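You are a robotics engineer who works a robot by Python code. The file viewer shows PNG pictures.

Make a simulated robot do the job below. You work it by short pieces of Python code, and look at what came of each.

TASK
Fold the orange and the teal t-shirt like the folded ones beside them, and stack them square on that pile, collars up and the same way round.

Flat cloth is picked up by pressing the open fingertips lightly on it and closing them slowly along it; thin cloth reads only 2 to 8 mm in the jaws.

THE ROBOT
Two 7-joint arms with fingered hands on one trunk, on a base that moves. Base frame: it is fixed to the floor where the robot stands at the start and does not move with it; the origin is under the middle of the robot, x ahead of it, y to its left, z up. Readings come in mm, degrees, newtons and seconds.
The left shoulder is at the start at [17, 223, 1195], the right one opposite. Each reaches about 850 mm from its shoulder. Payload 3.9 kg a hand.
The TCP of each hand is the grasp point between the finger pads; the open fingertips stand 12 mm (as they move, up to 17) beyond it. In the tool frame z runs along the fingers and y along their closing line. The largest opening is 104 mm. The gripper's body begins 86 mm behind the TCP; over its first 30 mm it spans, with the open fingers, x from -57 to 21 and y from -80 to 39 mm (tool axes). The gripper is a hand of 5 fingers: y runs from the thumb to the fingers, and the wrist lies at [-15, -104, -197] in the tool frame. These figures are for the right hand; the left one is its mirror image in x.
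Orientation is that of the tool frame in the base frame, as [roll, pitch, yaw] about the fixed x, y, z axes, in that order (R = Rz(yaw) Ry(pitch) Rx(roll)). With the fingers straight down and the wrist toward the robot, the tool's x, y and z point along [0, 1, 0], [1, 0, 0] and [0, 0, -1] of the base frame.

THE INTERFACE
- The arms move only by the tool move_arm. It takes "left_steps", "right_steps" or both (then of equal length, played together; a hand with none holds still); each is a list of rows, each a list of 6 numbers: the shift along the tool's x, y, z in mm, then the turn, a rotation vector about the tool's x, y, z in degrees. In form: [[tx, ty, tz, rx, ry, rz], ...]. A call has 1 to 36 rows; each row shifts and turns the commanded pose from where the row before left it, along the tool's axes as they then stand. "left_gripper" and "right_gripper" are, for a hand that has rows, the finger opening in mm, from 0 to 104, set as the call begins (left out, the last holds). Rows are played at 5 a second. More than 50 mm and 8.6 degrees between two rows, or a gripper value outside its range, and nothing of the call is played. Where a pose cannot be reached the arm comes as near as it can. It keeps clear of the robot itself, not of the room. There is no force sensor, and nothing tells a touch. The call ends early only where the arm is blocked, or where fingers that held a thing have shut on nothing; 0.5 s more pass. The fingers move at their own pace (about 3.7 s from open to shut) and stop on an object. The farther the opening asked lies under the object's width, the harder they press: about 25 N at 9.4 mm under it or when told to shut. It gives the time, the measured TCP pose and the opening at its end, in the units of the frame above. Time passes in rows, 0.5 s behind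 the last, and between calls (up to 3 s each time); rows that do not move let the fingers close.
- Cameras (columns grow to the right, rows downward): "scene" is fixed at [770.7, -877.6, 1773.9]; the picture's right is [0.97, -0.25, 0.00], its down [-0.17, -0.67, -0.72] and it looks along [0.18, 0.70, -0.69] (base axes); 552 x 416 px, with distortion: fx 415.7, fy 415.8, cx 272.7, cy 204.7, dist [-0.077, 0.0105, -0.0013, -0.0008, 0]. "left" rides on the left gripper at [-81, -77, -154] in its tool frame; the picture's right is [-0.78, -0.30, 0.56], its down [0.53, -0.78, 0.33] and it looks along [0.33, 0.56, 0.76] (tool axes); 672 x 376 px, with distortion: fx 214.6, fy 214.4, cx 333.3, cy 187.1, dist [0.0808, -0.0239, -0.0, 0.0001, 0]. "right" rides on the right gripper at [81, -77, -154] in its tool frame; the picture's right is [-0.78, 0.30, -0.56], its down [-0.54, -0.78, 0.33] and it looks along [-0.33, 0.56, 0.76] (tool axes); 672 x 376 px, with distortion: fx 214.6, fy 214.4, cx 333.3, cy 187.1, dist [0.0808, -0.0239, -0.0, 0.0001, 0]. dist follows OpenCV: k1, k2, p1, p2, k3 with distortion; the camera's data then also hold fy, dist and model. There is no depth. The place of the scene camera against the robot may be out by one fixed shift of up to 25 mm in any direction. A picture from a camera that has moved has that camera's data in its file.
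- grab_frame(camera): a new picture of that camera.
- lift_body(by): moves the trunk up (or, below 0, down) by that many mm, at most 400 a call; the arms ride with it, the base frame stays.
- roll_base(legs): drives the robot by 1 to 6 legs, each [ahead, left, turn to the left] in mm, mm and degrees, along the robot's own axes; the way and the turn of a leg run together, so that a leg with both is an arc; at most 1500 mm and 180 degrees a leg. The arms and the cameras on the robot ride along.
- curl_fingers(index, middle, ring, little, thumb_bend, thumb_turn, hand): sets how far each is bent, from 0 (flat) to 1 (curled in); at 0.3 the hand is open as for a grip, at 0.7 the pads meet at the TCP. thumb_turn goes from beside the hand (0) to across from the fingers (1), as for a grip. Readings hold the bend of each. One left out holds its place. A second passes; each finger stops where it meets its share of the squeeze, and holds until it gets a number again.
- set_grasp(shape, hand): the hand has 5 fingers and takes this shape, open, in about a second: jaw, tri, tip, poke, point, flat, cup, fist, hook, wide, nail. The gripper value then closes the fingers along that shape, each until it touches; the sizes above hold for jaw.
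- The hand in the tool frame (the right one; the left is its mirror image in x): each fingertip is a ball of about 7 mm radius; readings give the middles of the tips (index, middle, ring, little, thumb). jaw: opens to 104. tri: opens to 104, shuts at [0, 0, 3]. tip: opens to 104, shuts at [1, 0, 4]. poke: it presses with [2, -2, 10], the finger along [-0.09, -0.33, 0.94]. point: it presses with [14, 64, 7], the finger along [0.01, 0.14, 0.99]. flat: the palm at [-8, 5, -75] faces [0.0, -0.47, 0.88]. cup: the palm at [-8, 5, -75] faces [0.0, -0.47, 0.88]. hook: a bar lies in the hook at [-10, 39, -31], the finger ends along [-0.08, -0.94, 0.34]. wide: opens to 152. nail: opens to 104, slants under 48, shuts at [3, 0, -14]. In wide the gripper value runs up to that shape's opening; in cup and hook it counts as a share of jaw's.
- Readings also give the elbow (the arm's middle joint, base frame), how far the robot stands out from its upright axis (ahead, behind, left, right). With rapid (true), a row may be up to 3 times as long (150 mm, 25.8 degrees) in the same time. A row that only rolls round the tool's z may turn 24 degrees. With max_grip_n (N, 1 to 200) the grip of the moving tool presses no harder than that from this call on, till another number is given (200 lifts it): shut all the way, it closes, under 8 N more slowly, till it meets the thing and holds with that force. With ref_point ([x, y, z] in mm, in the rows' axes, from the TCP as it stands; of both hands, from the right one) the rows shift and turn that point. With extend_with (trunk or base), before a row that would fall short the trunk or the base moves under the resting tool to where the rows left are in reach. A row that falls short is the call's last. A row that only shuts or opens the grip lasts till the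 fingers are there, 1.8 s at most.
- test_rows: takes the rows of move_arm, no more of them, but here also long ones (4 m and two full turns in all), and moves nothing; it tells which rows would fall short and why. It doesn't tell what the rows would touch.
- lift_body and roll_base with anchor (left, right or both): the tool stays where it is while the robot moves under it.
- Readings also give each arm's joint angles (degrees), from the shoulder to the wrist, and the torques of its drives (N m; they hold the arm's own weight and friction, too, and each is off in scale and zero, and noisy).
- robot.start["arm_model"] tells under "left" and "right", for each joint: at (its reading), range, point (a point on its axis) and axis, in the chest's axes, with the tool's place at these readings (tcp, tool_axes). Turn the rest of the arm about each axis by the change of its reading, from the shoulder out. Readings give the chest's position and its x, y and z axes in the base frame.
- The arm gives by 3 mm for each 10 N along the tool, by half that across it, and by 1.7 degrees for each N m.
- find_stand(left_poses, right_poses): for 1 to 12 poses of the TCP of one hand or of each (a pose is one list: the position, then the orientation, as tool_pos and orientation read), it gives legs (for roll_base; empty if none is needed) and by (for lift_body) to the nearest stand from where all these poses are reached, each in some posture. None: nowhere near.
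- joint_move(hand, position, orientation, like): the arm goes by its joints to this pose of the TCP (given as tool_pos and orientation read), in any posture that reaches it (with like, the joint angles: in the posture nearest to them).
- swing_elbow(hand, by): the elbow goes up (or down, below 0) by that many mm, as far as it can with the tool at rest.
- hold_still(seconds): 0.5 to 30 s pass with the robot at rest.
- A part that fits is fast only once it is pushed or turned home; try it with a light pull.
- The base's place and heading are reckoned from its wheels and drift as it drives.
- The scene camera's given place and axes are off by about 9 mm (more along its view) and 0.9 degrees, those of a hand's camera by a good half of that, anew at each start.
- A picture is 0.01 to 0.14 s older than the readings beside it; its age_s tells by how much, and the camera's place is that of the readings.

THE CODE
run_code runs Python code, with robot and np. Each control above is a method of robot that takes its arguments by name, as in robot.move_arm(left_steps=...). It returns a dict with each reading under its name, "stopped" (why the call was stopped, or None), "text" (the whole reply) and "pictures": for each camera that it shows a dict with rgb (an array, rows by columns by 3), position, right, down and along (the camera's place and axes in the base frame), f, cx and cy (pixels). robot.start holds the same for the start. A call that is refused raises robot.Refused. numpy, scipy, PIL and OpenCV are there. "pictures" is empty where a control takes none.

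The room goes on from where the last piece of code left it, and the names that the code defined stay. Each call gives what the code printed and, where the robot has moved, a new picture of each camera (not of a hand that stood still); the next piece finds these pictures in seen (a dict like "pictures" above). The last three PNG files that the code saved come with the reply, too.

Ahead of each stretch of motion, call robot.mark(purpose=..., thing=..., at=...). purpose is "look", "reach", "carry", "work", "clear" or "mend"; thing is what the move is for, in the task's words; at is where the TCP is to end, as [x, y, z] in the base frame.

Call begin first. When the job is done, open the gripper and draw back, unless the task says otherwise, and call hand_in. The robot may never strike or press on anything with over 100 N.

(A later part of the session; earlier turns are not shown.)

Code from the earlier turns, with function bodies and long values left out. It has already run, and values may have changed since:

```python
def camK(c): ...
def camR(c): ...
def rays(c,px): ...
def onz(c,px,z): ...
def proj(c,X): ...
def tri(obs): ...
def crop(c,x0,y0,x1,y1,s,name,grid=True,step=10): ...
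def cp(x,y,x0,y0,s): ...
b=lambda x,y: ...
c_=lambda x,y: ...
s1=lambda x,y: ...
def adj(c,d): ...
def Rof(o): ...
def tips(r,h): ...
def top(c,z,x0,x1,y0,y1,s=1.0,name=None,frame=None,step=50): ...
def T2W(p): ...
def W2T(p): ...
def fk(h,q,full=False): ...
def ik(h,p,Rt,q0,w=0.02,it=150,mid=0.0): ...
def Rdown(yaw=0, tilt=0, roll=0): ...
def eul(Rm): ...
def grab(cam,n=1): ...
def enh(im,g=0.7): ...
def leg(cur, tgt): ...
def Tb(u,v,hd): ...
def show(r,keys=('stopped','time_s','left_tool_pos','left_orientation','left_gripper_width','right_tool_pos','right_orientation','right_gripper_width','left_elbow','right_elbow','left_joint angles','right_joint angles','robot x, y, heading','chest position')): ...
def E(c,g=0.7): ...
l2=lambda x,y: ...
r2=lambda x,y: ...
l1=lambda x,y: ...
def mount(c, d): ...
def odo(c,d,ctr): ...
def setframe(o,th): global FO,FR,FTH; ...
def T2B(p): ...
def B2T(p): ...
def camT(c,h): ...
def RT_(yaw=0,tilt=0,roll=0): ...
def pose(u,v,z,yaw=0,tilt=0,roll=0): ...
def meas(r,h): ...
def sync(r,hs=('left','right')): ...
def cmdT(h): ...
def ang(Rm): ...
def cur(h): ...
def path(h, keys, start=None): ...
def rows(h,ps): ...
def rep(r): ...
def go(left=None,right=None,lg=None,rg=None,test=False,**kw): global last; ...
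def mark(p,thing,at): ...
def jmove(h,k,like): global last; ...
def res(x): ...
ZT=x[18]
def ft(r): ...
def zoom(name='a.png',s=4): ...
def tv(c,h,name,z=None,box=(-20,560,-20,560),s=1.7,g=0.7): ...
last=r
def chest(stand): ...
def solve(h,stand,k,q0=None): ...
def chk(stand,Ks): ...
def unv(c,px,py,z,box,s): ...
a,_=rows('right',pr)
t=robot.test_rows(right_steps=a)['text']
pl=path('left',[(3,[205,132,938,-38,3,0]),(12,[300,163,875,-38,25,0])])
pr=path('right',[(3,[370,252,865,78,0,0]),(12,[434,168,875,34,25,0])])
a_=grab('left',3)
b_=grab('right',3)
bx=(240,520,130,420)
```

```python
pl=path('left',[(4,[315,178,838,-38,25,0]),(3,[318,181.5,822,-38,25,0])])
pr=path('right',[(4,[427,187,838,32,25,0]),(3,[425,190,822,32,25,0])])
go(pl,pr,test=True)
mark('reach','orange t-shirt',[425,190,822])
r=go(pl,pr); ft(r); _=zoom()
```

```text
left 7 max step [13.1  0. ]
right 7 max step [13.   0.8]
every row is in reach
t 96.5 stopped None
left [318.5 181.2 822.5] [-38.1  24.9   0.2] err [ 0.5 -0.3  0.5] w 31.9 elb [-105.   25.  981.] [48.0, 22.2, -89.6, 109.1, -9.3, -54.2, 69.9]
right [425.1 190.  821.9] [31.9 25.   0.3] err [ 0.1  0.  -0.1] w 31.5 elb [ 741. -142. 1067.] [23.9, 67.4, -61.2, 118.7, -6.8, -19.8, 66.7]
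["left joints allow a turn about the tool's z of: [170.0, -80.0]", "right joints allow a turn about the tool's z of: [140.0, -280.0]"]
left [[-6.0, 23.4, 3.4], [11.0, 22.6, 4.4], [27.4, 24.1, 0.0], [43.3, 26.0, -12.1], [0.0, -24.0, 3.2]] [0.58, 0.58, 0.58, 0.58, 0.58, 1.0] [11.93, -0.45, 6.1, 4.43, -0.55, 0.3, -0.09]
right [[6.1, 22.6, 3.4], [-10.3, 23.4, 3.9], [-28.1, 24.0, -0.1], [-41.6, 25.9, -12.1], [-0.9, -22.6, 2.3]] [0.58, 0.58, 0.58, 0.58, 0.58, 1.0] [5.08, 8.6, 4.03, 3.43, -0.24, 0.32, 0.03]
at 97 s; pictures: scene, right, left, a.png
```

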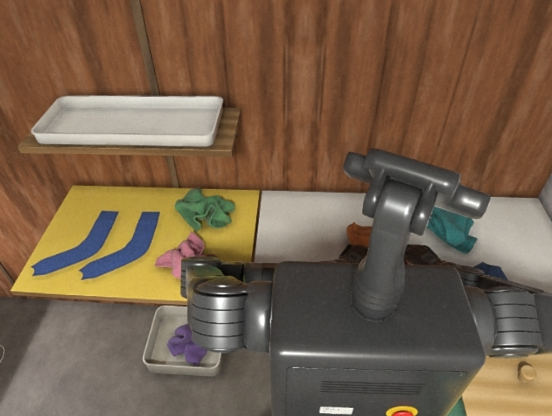

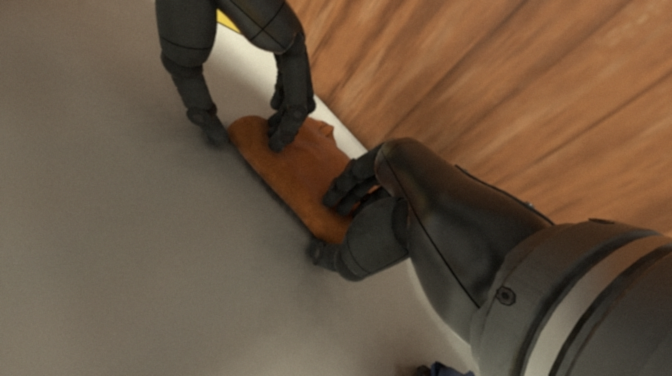

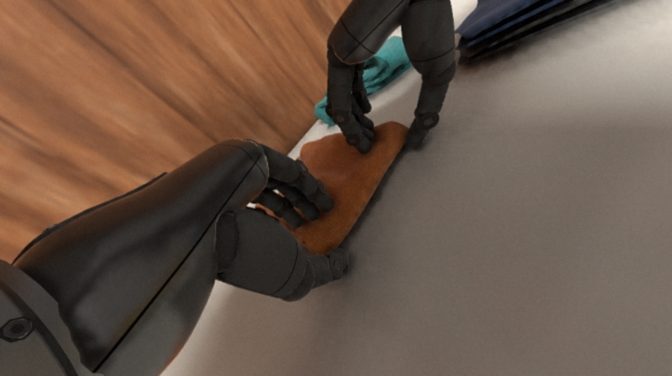

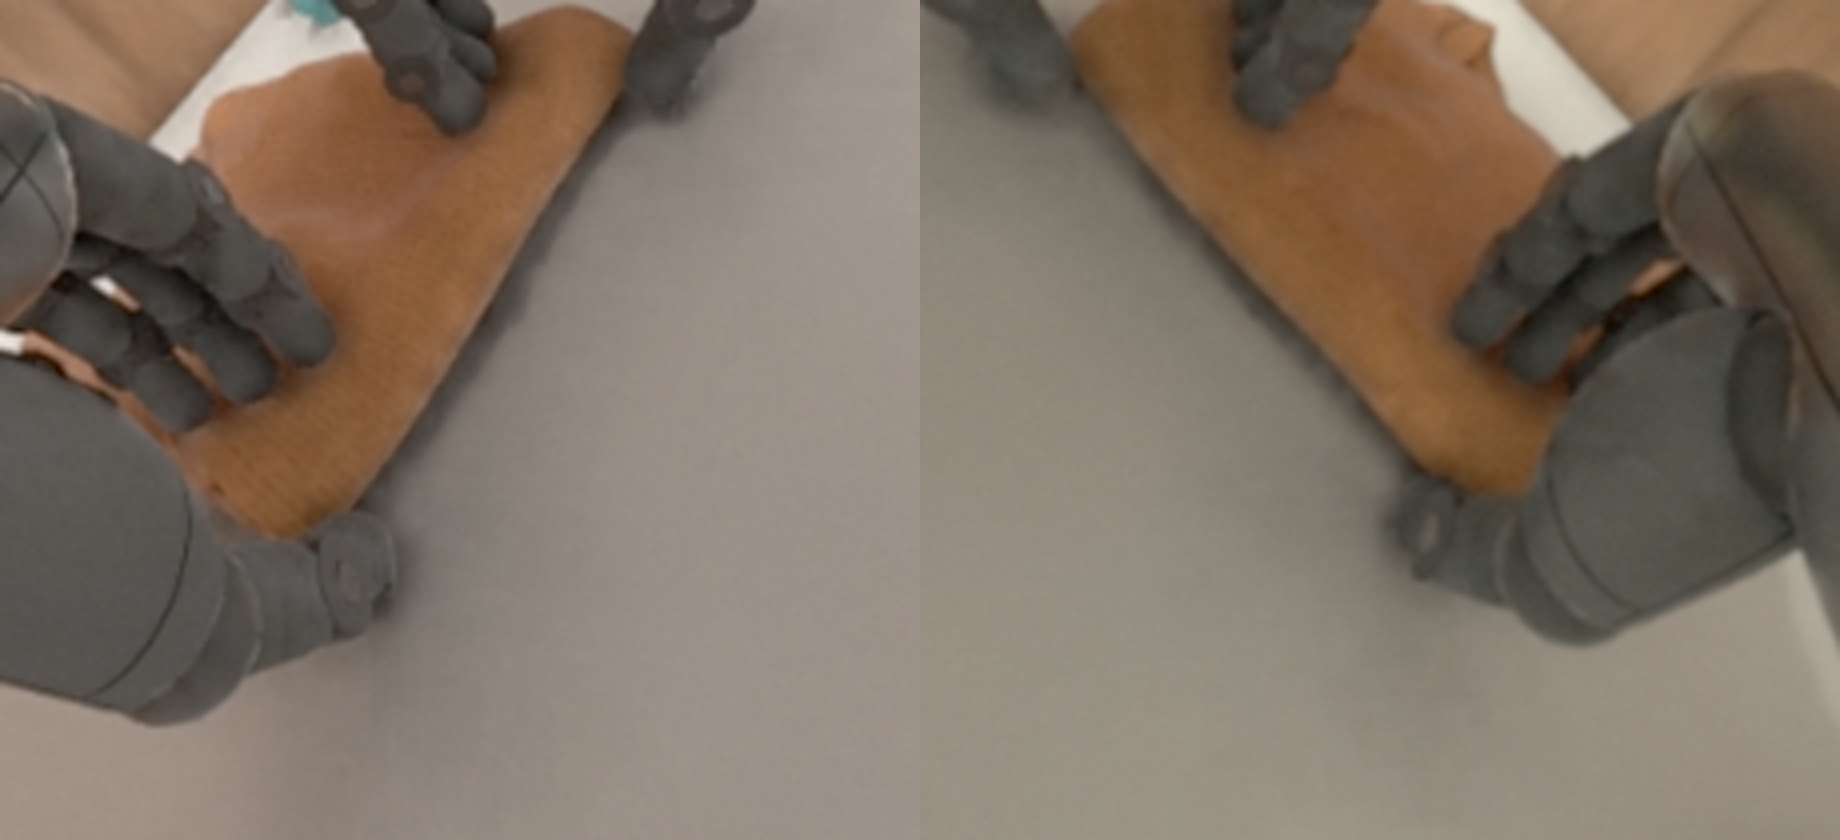

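```python
pl=path('left',[(4,[320,186,817.5,-38,25,0]),(3,[320,186,817.5,-38,25,0])])
pr=path('right',[(4,[423.5,194.5,817.5,32,25,0]),(3,[423.5,194.5,817.5,32,25,0])])
mark('reach','orange t-shirt',[423,194,818])
r=go(pl,pr,0,0); ft(r)
assert not r['stopped']
pl=path('left',[(5,[318,205,870,-38,25,0])]); pr=path('right',[(5,[423.5,213.5,870,32,25,0])])
mark('carry','orange t-shirt',[423,213,870])
r=go(pl,pr); ft(r); _=zoom()
```

```text
t 98.4 stopped None
left [320.2 186.5 819.5] [-38.2  25.    0.2] err [0.2 0.5 2. ] w 0.0 elb [-103.   24.  981.] [48.0, 21.7, -89.4, 107.7, -9.4, -53.1, 69.9]
right [422.1 195.  818.8] [32.  25.3  0.2] err [-1.4  0.5  1.3] w 0.0 elb [ 737. -139. 1062.] [24.2, 66.2, -61.3, 117.5, -6.9, -19.4, 66.3]
["left joints allow a turn about the tool's z of: [170.0, -80.0]", "right joints allow a turn about the tool's z of: [140.0, -280.0]"]
left [[-7.3, 6.4, 4.6], [12.0, 7.7, 6.0], [27.4, 0.7, 0.7], [42.4, 2.2, -12.0], [-0.5, -10.3, 4.3]] [0.66, 0.68, 0.71, 0.72, 0.7, 1.0] [10.56, -0.38, 5.38, 4.17, -0.22, -0.09, -0.09]
right [[7.1, 5.7, 4.8], [-10.8, 6.1, 6.0], [-28.3, -0.5, 0.7], [-42.4, 2.4, -12.0], [1.7, -12.6, 2.3]] [0.67, 0.7, 0.71, 0.72, 0.67, 1.0] [4.24, 10.01, 2.95, 2.1, -0.15, -0.08, -0.01]
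t 100.2 stopped None
left [318.4 205.4 870.6] [-38.2  24.9   0.1] err [0.4 0.4 0.6] w 0.0 elb [-107.   49. 1011.] [55.0, 22.4, -87.5, 111.6, -0.1, -56.3, 67.1]
right [423.  213.1 868.7] [31.9 25.   0.4] err [-0.5 -0.4 -1.3] w 0.0 elb [ 746. -122. 1093.] [37.5, 69.7, -67.6, 121.4, 7.9, -22.5, 59.5]
["left joints allow a turn about the tool's z of: [170.0, -90.0]", "right joints allow a turn about the tool's z of: [130.0, -20.0]"]
left [[-6.1, 7.8, 5.2], [12.3, 8.8, 5.8], [28.0, 0.9, -0.4], [42.4, 2.2, -12.0], [-0.3, -9.3, 3.9]] [0.66, 0.67, 0.72, 0.72, 0.7, 1.0] [13.28, -0.69, 7.08, 4.23, -0.64, 0.0, -0.16]
right [[6.2, 4.6, 4.7], [-11.6, 4.8, 5.2], [-28.0, -1.3, 0.5], [-43.0, 1.6, -12.7], [0.8, -10.6, 3.2]] [0.67, 0.7, 0.72, 0.72, 0.68, 1.0] [8.52, 9.85, 5.59, 2.7, -0.38, 0.26, -0.06]
at 101 s; pictures: scene, right, left, a.png
```

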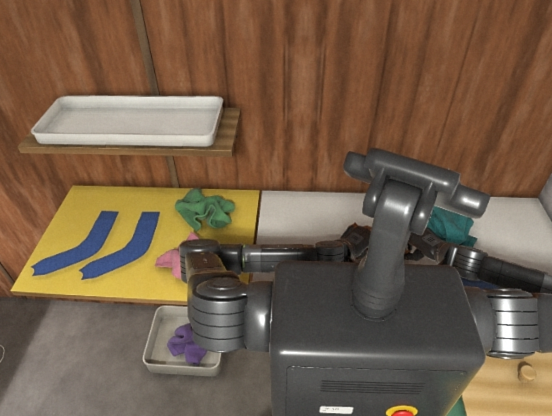

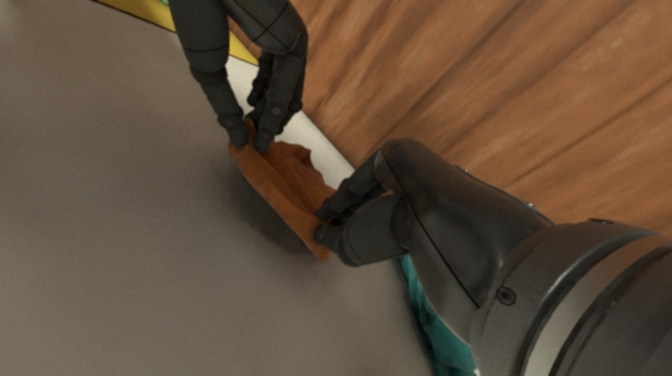

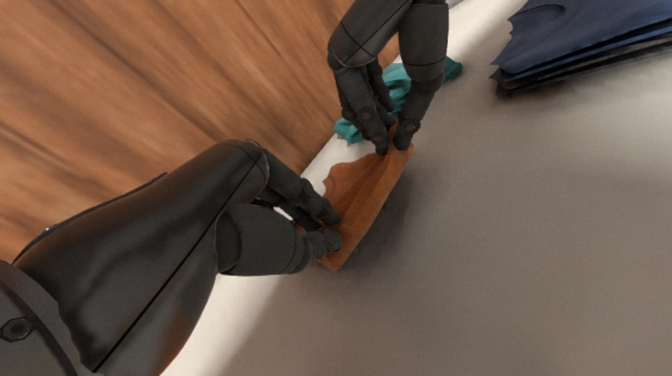

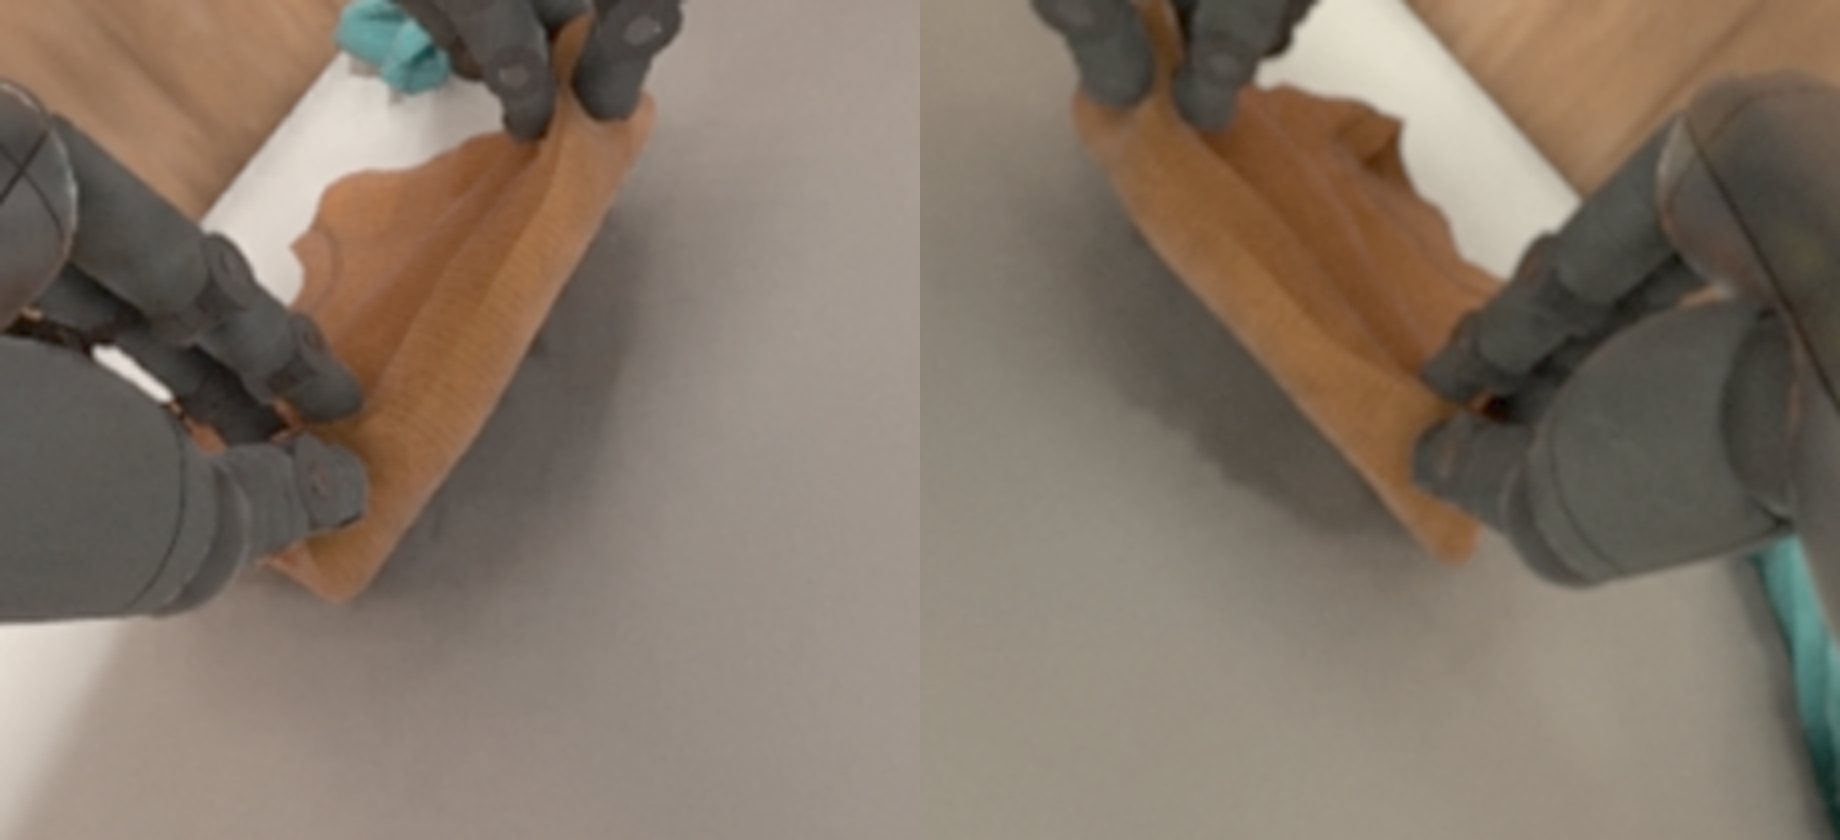

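```python
def pair(c,z,th,tilt=25,half=52.9,yl=-42.4,yr=27.6):
    b=np.array([np.cos(np.radians(th)),np.sin(np.radians(th))])*half
    return [c[0]-b[0],c[1]-b[1],z,yl+th,tilt,0],[c[0]+b[0],c[1]+b[1],z,yr+th,tilt,0]
def ppath(keys,**kw):
    Kp=[(n,pair(*k,**kw)) for n,k in keys]
    return path('left',[(n,k[0]) for n,k in Kp]),path('right',[(n,k[1]) for n,k in Kp])
PA=np.array([-0.148,0.989]); P0_=np.array([645.,8.])
for hd in (58,50):
    print(hd); chk((221.7,-219.3,hd),[(str(s),*pair(P0_+s*PA,839+h,8)) for s,h in((192,205),(150,160),(78,95),(15,18))])
pl,pr=ppath([(4,((368,262),950,5)),(5,((368,300),1050,10))])
go(pl,pr,test=True)
```

```text
58
192    | l e0 [ 71   6 -71 101   9 -96  71] elb [ 194  182 1085] | r e0 [ 110   40 -128   71    1   42   93] elb [ 721 -213 1267]
150    | l e0 [ 63   1 -74 101   1 -98  73] elb [ 206  155 1046] | r e0 [  97   50 -111   78  -18   40  100] elb [ 742 -261 1210]
78     | l e0 [ 49  -7 -76  98 -16 -98  72] elb [219  86 979] | r e0 [ 80  62 -97  86 -28  41  96] elb [ 746 -327 1159]
15     | l e0 [ 30 -14 -76  88 -35 -90  71] elb [207  -6 923] | r e0 [ 60  67 -84  85 -27  42  84] elb [ 736 -370 1119]
50
192    | l e0 [  69   14  -69  107    8 -101   72] elb [ 210  206 1078] | r e0 [ 106   26 -126   60    4   47   92] elb [ 693 -208 1259]
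150    | l e0 [  61    9  -71  107   -1 -103   74] elb [ 223  175 1036] | r e0 [  96   37 -110   68  -15   45   97] elb [ 718 -257 1208]
78     | l e0 [  46   -1  -72  103  -19 -103   71] elb [232 100 967] | r e0 [ 82  49 -98  77 -27  44  95] elb [ 728 -325 1154]
15     | l e0 [ 28 -10 -71  92 -38 -93  71] elb [215   6 913] | r e0 [ 65  55 -87  78 -30  46  87] elb [ 719 -371 1105]
left 9 max step [25.3  1.4]
right 9 max step [25.   1.4]
every row is in reach
at 101 s; pictures: scene
```

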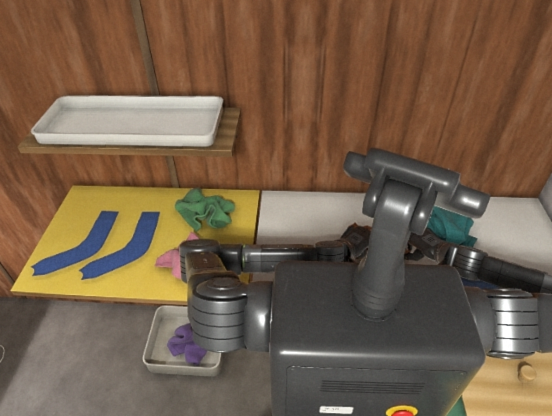

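```python
mark('carry','orange t-shirt',[420,309,1050])
r=go(pl,pr); ft(r); a_,b_=zoom()
```

```text
t 102.8 stopped None
left [ 316.2  291.3 1050.2] [-32.5  25.    0.2] err [0.3 0.5 0.2] w 0.0 elb [ -89.  107. 1129.] [78.8, 19.1, -77.3, 107.2, 29.2, -65.2, 60.3]
right [ 419.9  309.4 1048.8] [37.6 25.   0.5] err [-0.2  0.3 -1.2] w 0.0 elb [ 736.  -53. 1175.] [83.3, 65.8, -81.6, 110.6, 76.0, -30.6, 13.1]
["left joints allow a turn about the tool's z of: [200.0, -130.0]", "right joints allow a turn about the tool's z of: [150.0, 0.0]"]
left [[-6.1, 7.8, 5.2], [12.3, 8.8, 5.8], [28.0, 0.9, -0.4], [42.4, 2.2, -12.0], [1.0, -9.2, 4.1]] [0.66, 0.67, 0.72, 0.72, 0.7, 1.0] [16.16, 0.29, 8.15, 1.08, -0.67, 0.28, -0.15]
right [[6.9, 4.6, 4.5], [-11.6, 4.8, 5.2], [-28.0, -1.3, 0.5], [-43.0, 1.6, -12.7], [0.8, -10.6, 3.2]] [0.67, 0.7, 0.72, 0.72, 0.68, 1.0] [11.02, 2.36, 7.17, 0.54, -0.42, 0.83, -0.03]
at 105 s; pictures: scene, right, left, a.png
```

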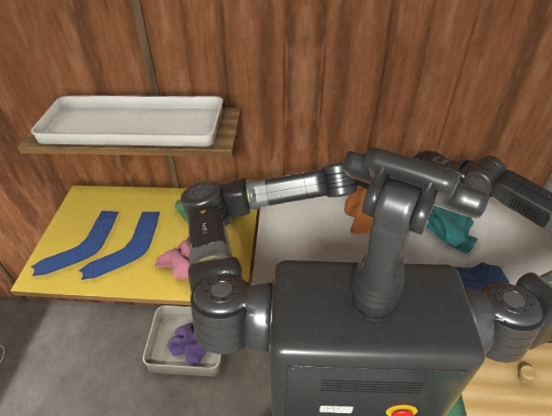

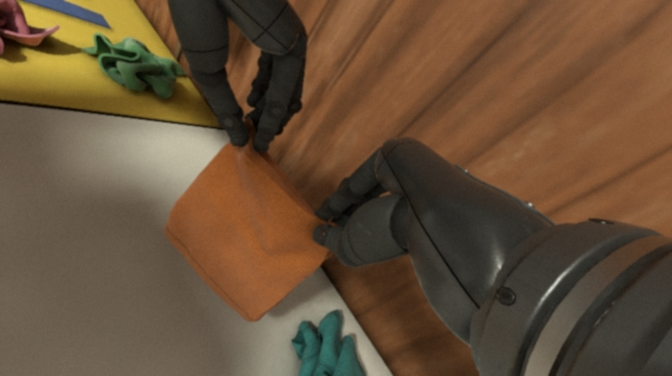

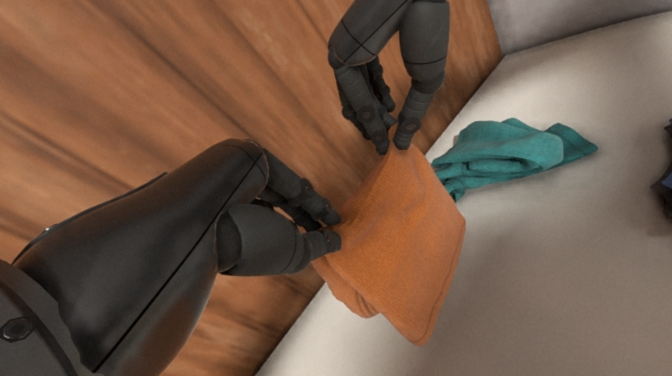

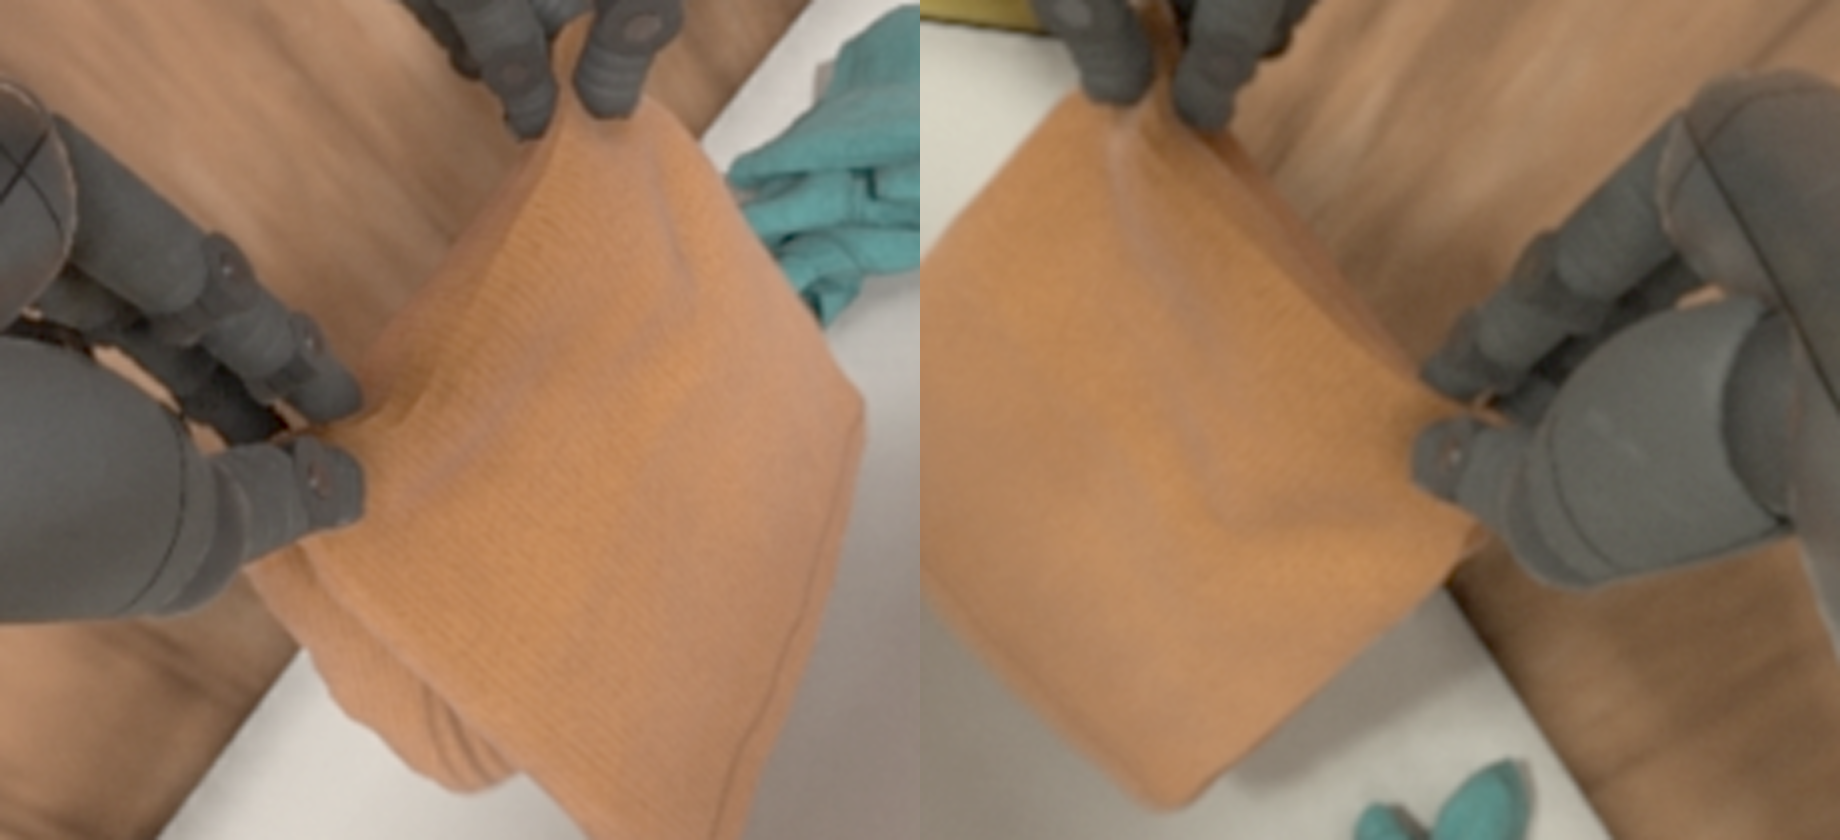

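```python
Lq=camT(a_,'left'); Rq=camT(b_,'right'); Sq=camT(grab('scene',4),'scene')
print(tri([(Lq,(420,345)),(Rq,(166,230))]),tri([(Lq,(465.5,220)),(Rq,(253,321))]))
crop(E(Lq),280,110,500,376,4,'a.png'); crop(E(Rq),140,100,360,340,4,'b.png'); crop(E(Sq),320,150,440,260,8,'c.png')
```

```text
(array([285.33331757, 286.93121862, 854.83461928]), [0.6, 0.6]) (array([443.17030222, 311.75538176, 875.91803141]), [1.3, 1.3])
at 105 s; pictures: a.png, b.png, c.png
```

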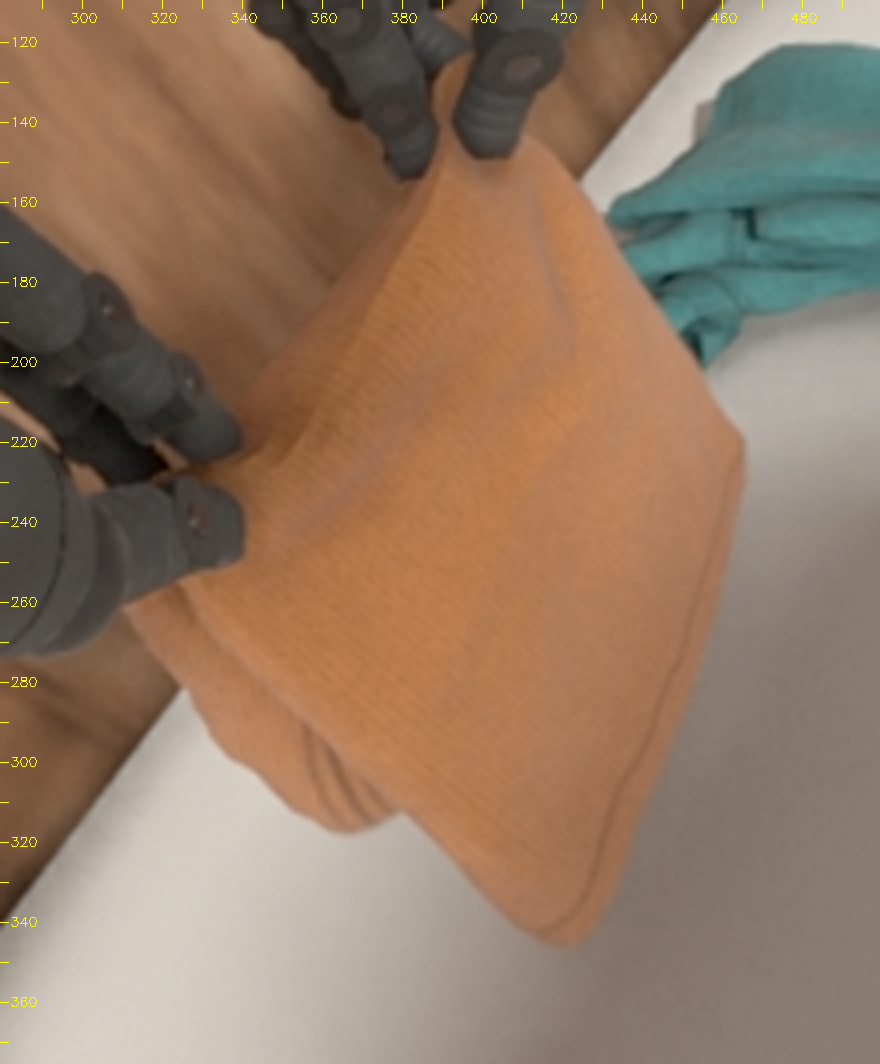

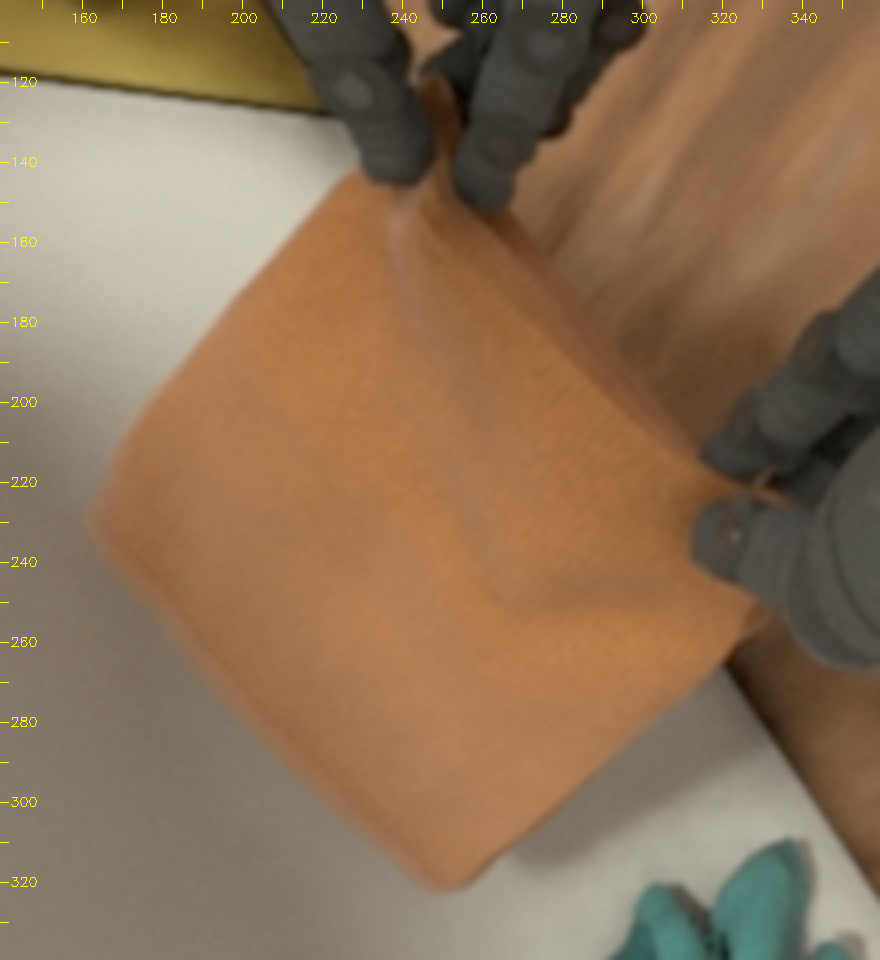

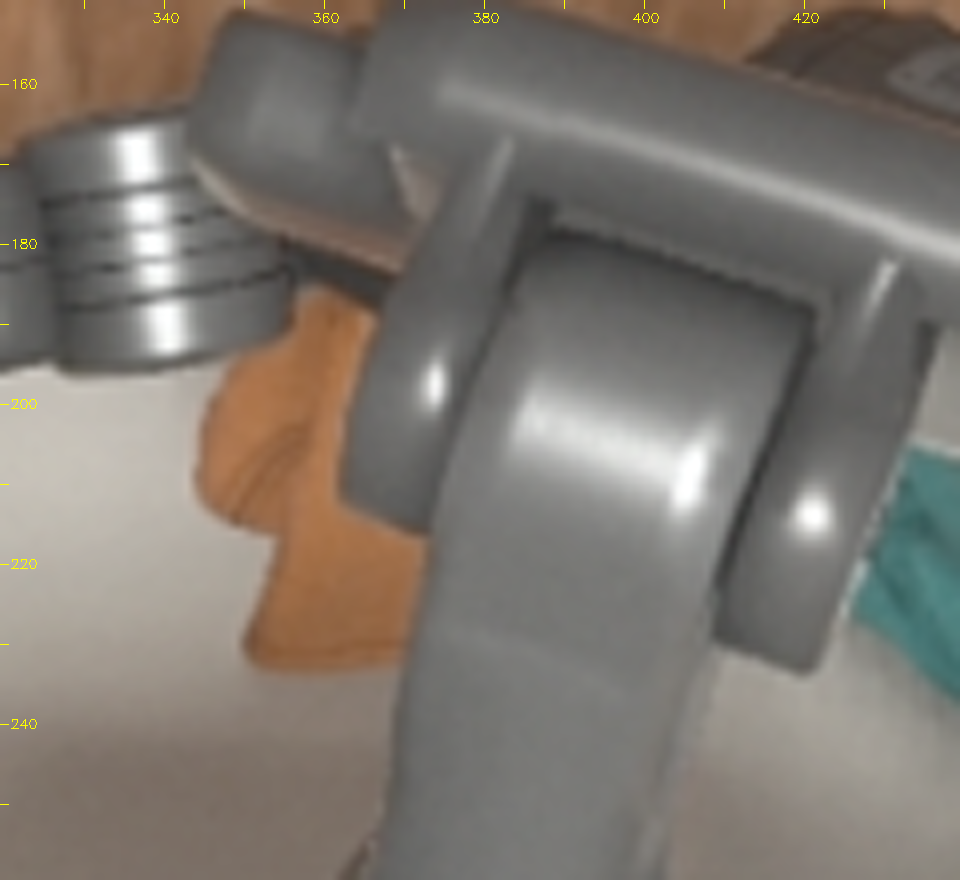

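```python
print(tri([(Lq,cp(450,830,280,110,4)),(Sq,cp(240,520,320,150,8))]))
print(tri([(Lq,cp(560,940,280,110,4)),(Sq,cp(250,660,320,150,8)),(Rq,cp(88,520,140,100,4))]))
print(tri([(Lq,cp(230,755,280,110,4)),(Sq,cp(200,450,320,150,8))]))
```

```text
(array([283.33828152, 302.48161949, 913.04354946]), [10.3, 10.3])
(array([286.14744629, 282.07309269, 866.1194588 ]), [0.7, 4.3, 3.5])
(array([262.16410677, 341.5540493 , 931.72489764]), [7.9, 7.9])
at 105 s; pictures: none, as the robot has not moved
```

```python
mark('carry','orange t-shirt',[669,124,1050])
r=robot.roll_base(legs=[[0,0,-32]]); last=r; sync(r); rep(r); print(r['robot x, y, heading'],B2T([*r['robot x, y, heading'][:2],0]),r['robot x, y, heading'][2]-FTH)
a_=grab('left',3); b_=grab('right',3)
bx=(300,1000,-150,560)
_=tv(a_,'left','b.png',z=ZT+1,box=bx,s=1.5,g=.6); _=tv(b_,'right','c.png',z=ZT+1,box=bx,s=1.5,g=.6)
```

```text
t 107.3 stopped None
left [ 572.9  164.1 1050. ] [-64.4  25.    0.2] err [0. 0. 0.] w 0.0 elb [ 133.  222. 1129.] [78.7, 19.0, -77.3, 107.1, 29.1, -65.2, 60.3]
right [ 670.5  124.2 1048.6] [ 5.7 25.   0.1] err [0. 0. 0.] w 0.0 elb [ 746. -351. 1175.] [83.3, 65.8, -81.6, 110.7, 75.4, -30.7, 13.3]
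[993.5, -604.4, 37.7] [ 220.80339323 -221.02486864    0.        ] 57.68081644344775
at 108 s; pictures: scene, right, left, b.png, c.png
```

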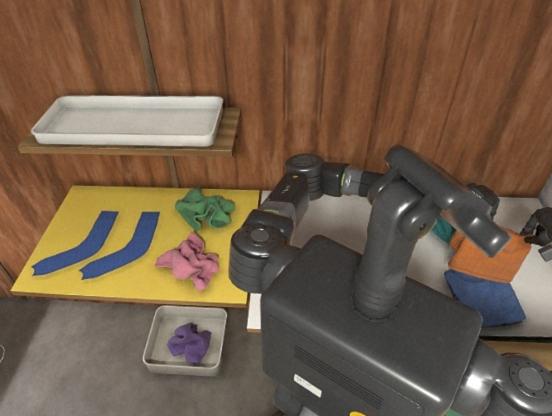

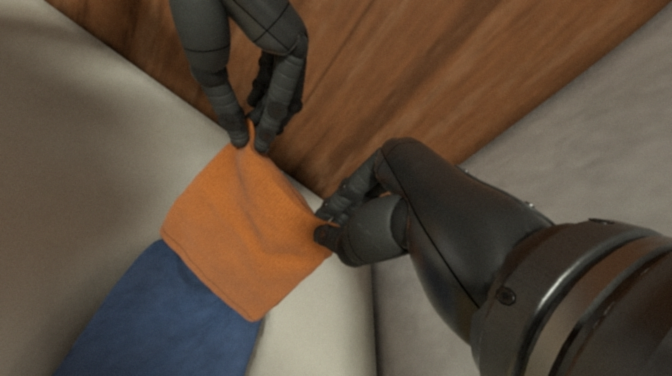

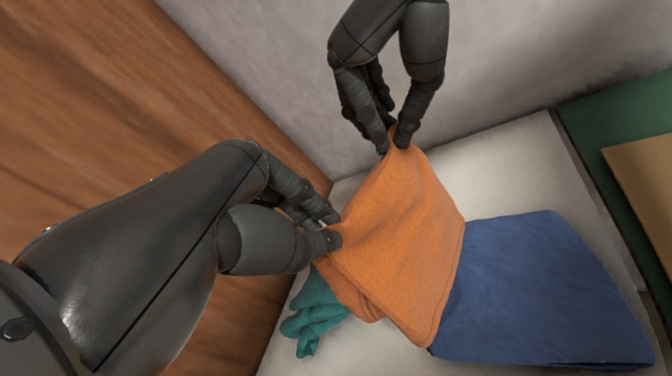

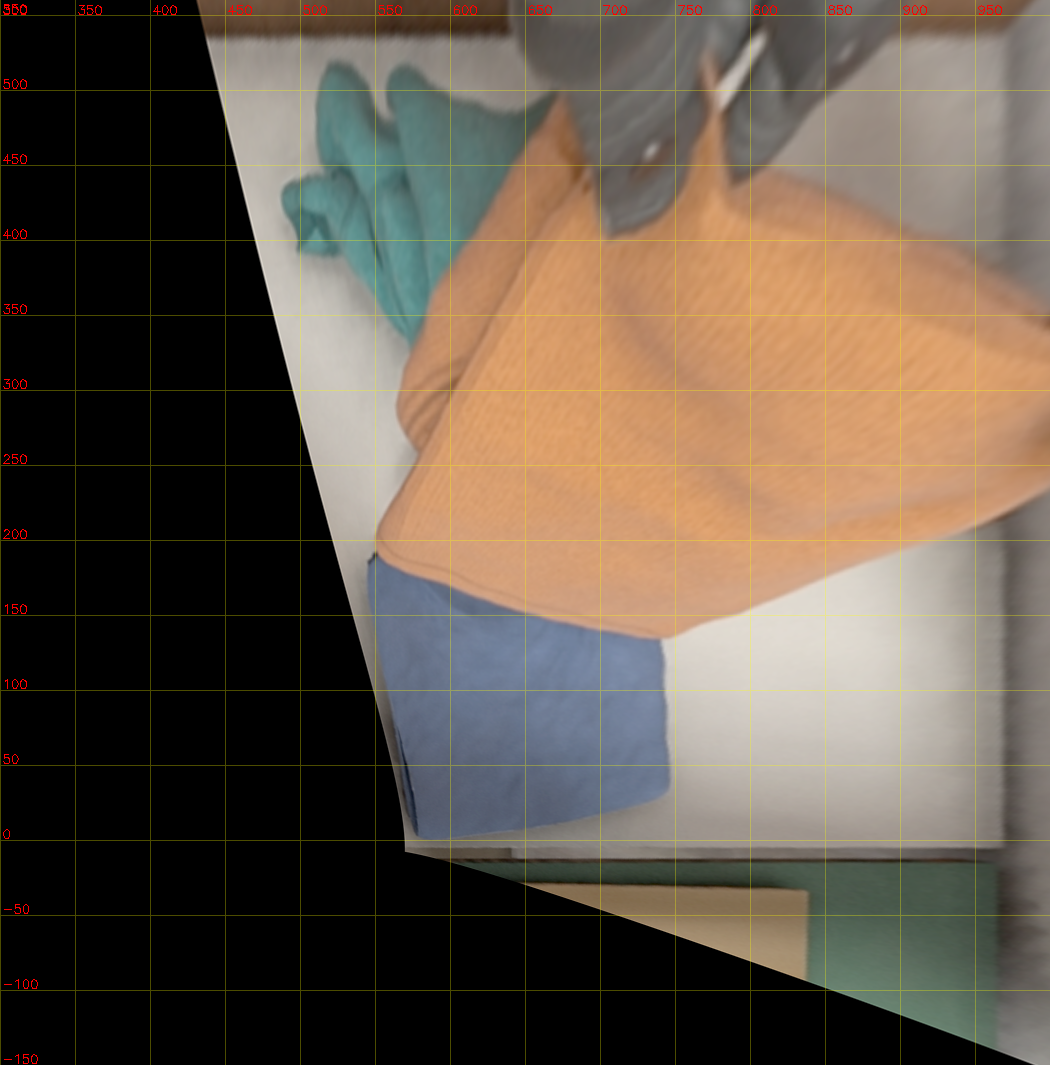

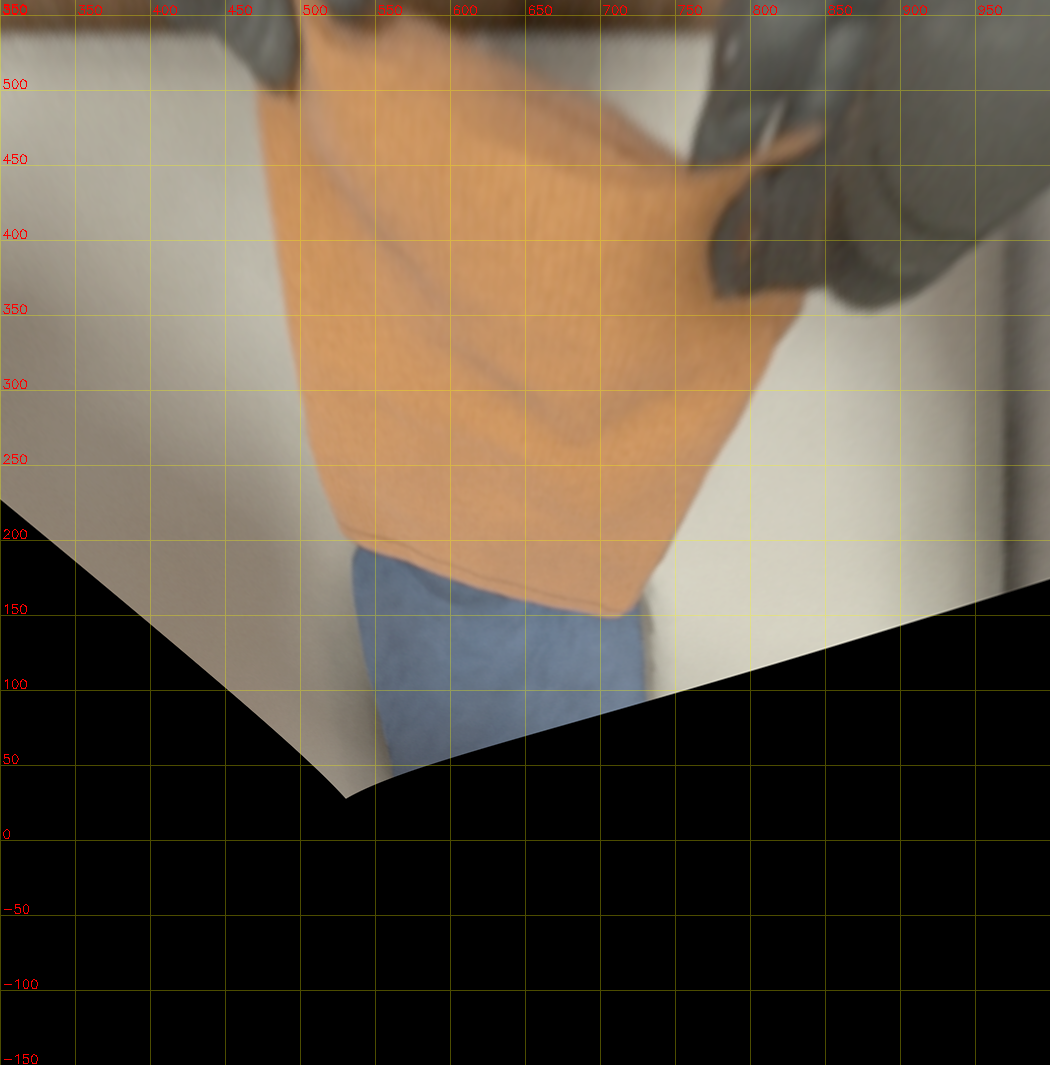

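```python
LAY=[(2,190,1020),(2,158,995),(2,118,966),(2,82,932),(2,50,898),(2,28,872),(2,15,857)]
pl,pr=ppath([(3,((620,165),1050,-10)),(5,(P0_+198*PA,1040,8))]+[(n,(P0_+s*PA,z,8)) for n,s,z in LAY])
go(pl,pr,test=True)
```

```text
left 22 max step [25.3  4.8]
right 22 max step [25.3  4.8]
every row is in reach
at 108 s; pictures: scene
```

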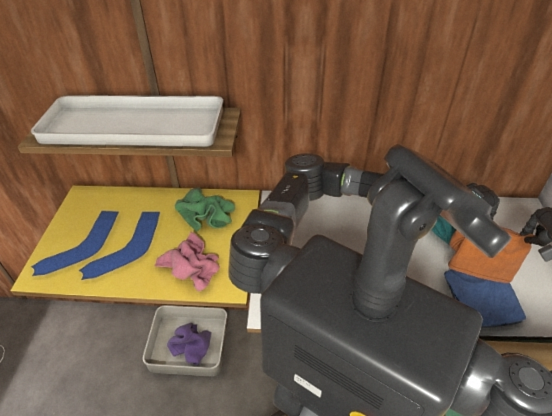

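```python
mark('carry','orange t-shirt',[668,211,1040])
r=go(pl[:8],pr[:8]); a_=grab('left',3); b_=grab('right',3)
Lq=camT(a_,'left'); Rq=camT(b_,'right'); Sq=camT(grab('scene',4),'scene')
bx=(500,800,-40,280)
_=tv(a_,'left','b.png',z=833,box=bx,s=3,g=.6); _=tv(b_,'right','c.png',z=833,box=bx,s=3,g=.6); crop(E(Sq),420,180,552,340,6,'a.png')
```

```text
t 110.6 stopped None
left [ 563.   196.8 1039.5] [-34.3  25.   -0.1] err [-0.3  0.3 -0.5] w 0.0 elb [ 185.  200. 1120.] [77.8, 8.9, -78.8, 101.5, 16.1, -93.3, 79.2]
right [ 667.5  211.8 1040.3] [35.7 25.   0.2] err [-0.6  0.6  0.3] w 0.0 elb [ 728. -221. 1144.] [78.8, 42.1, -70.3, 70.2, 124.6, -53.8, -55.6]
["left joints allow a turn about the tool's z of: [230.0, -100.0]", "right joints allow a turn about the tool's z of: [30.0, -50.0]"]
at 111 s; pictures: scene, right, left, b.png, c.png, a.png
```

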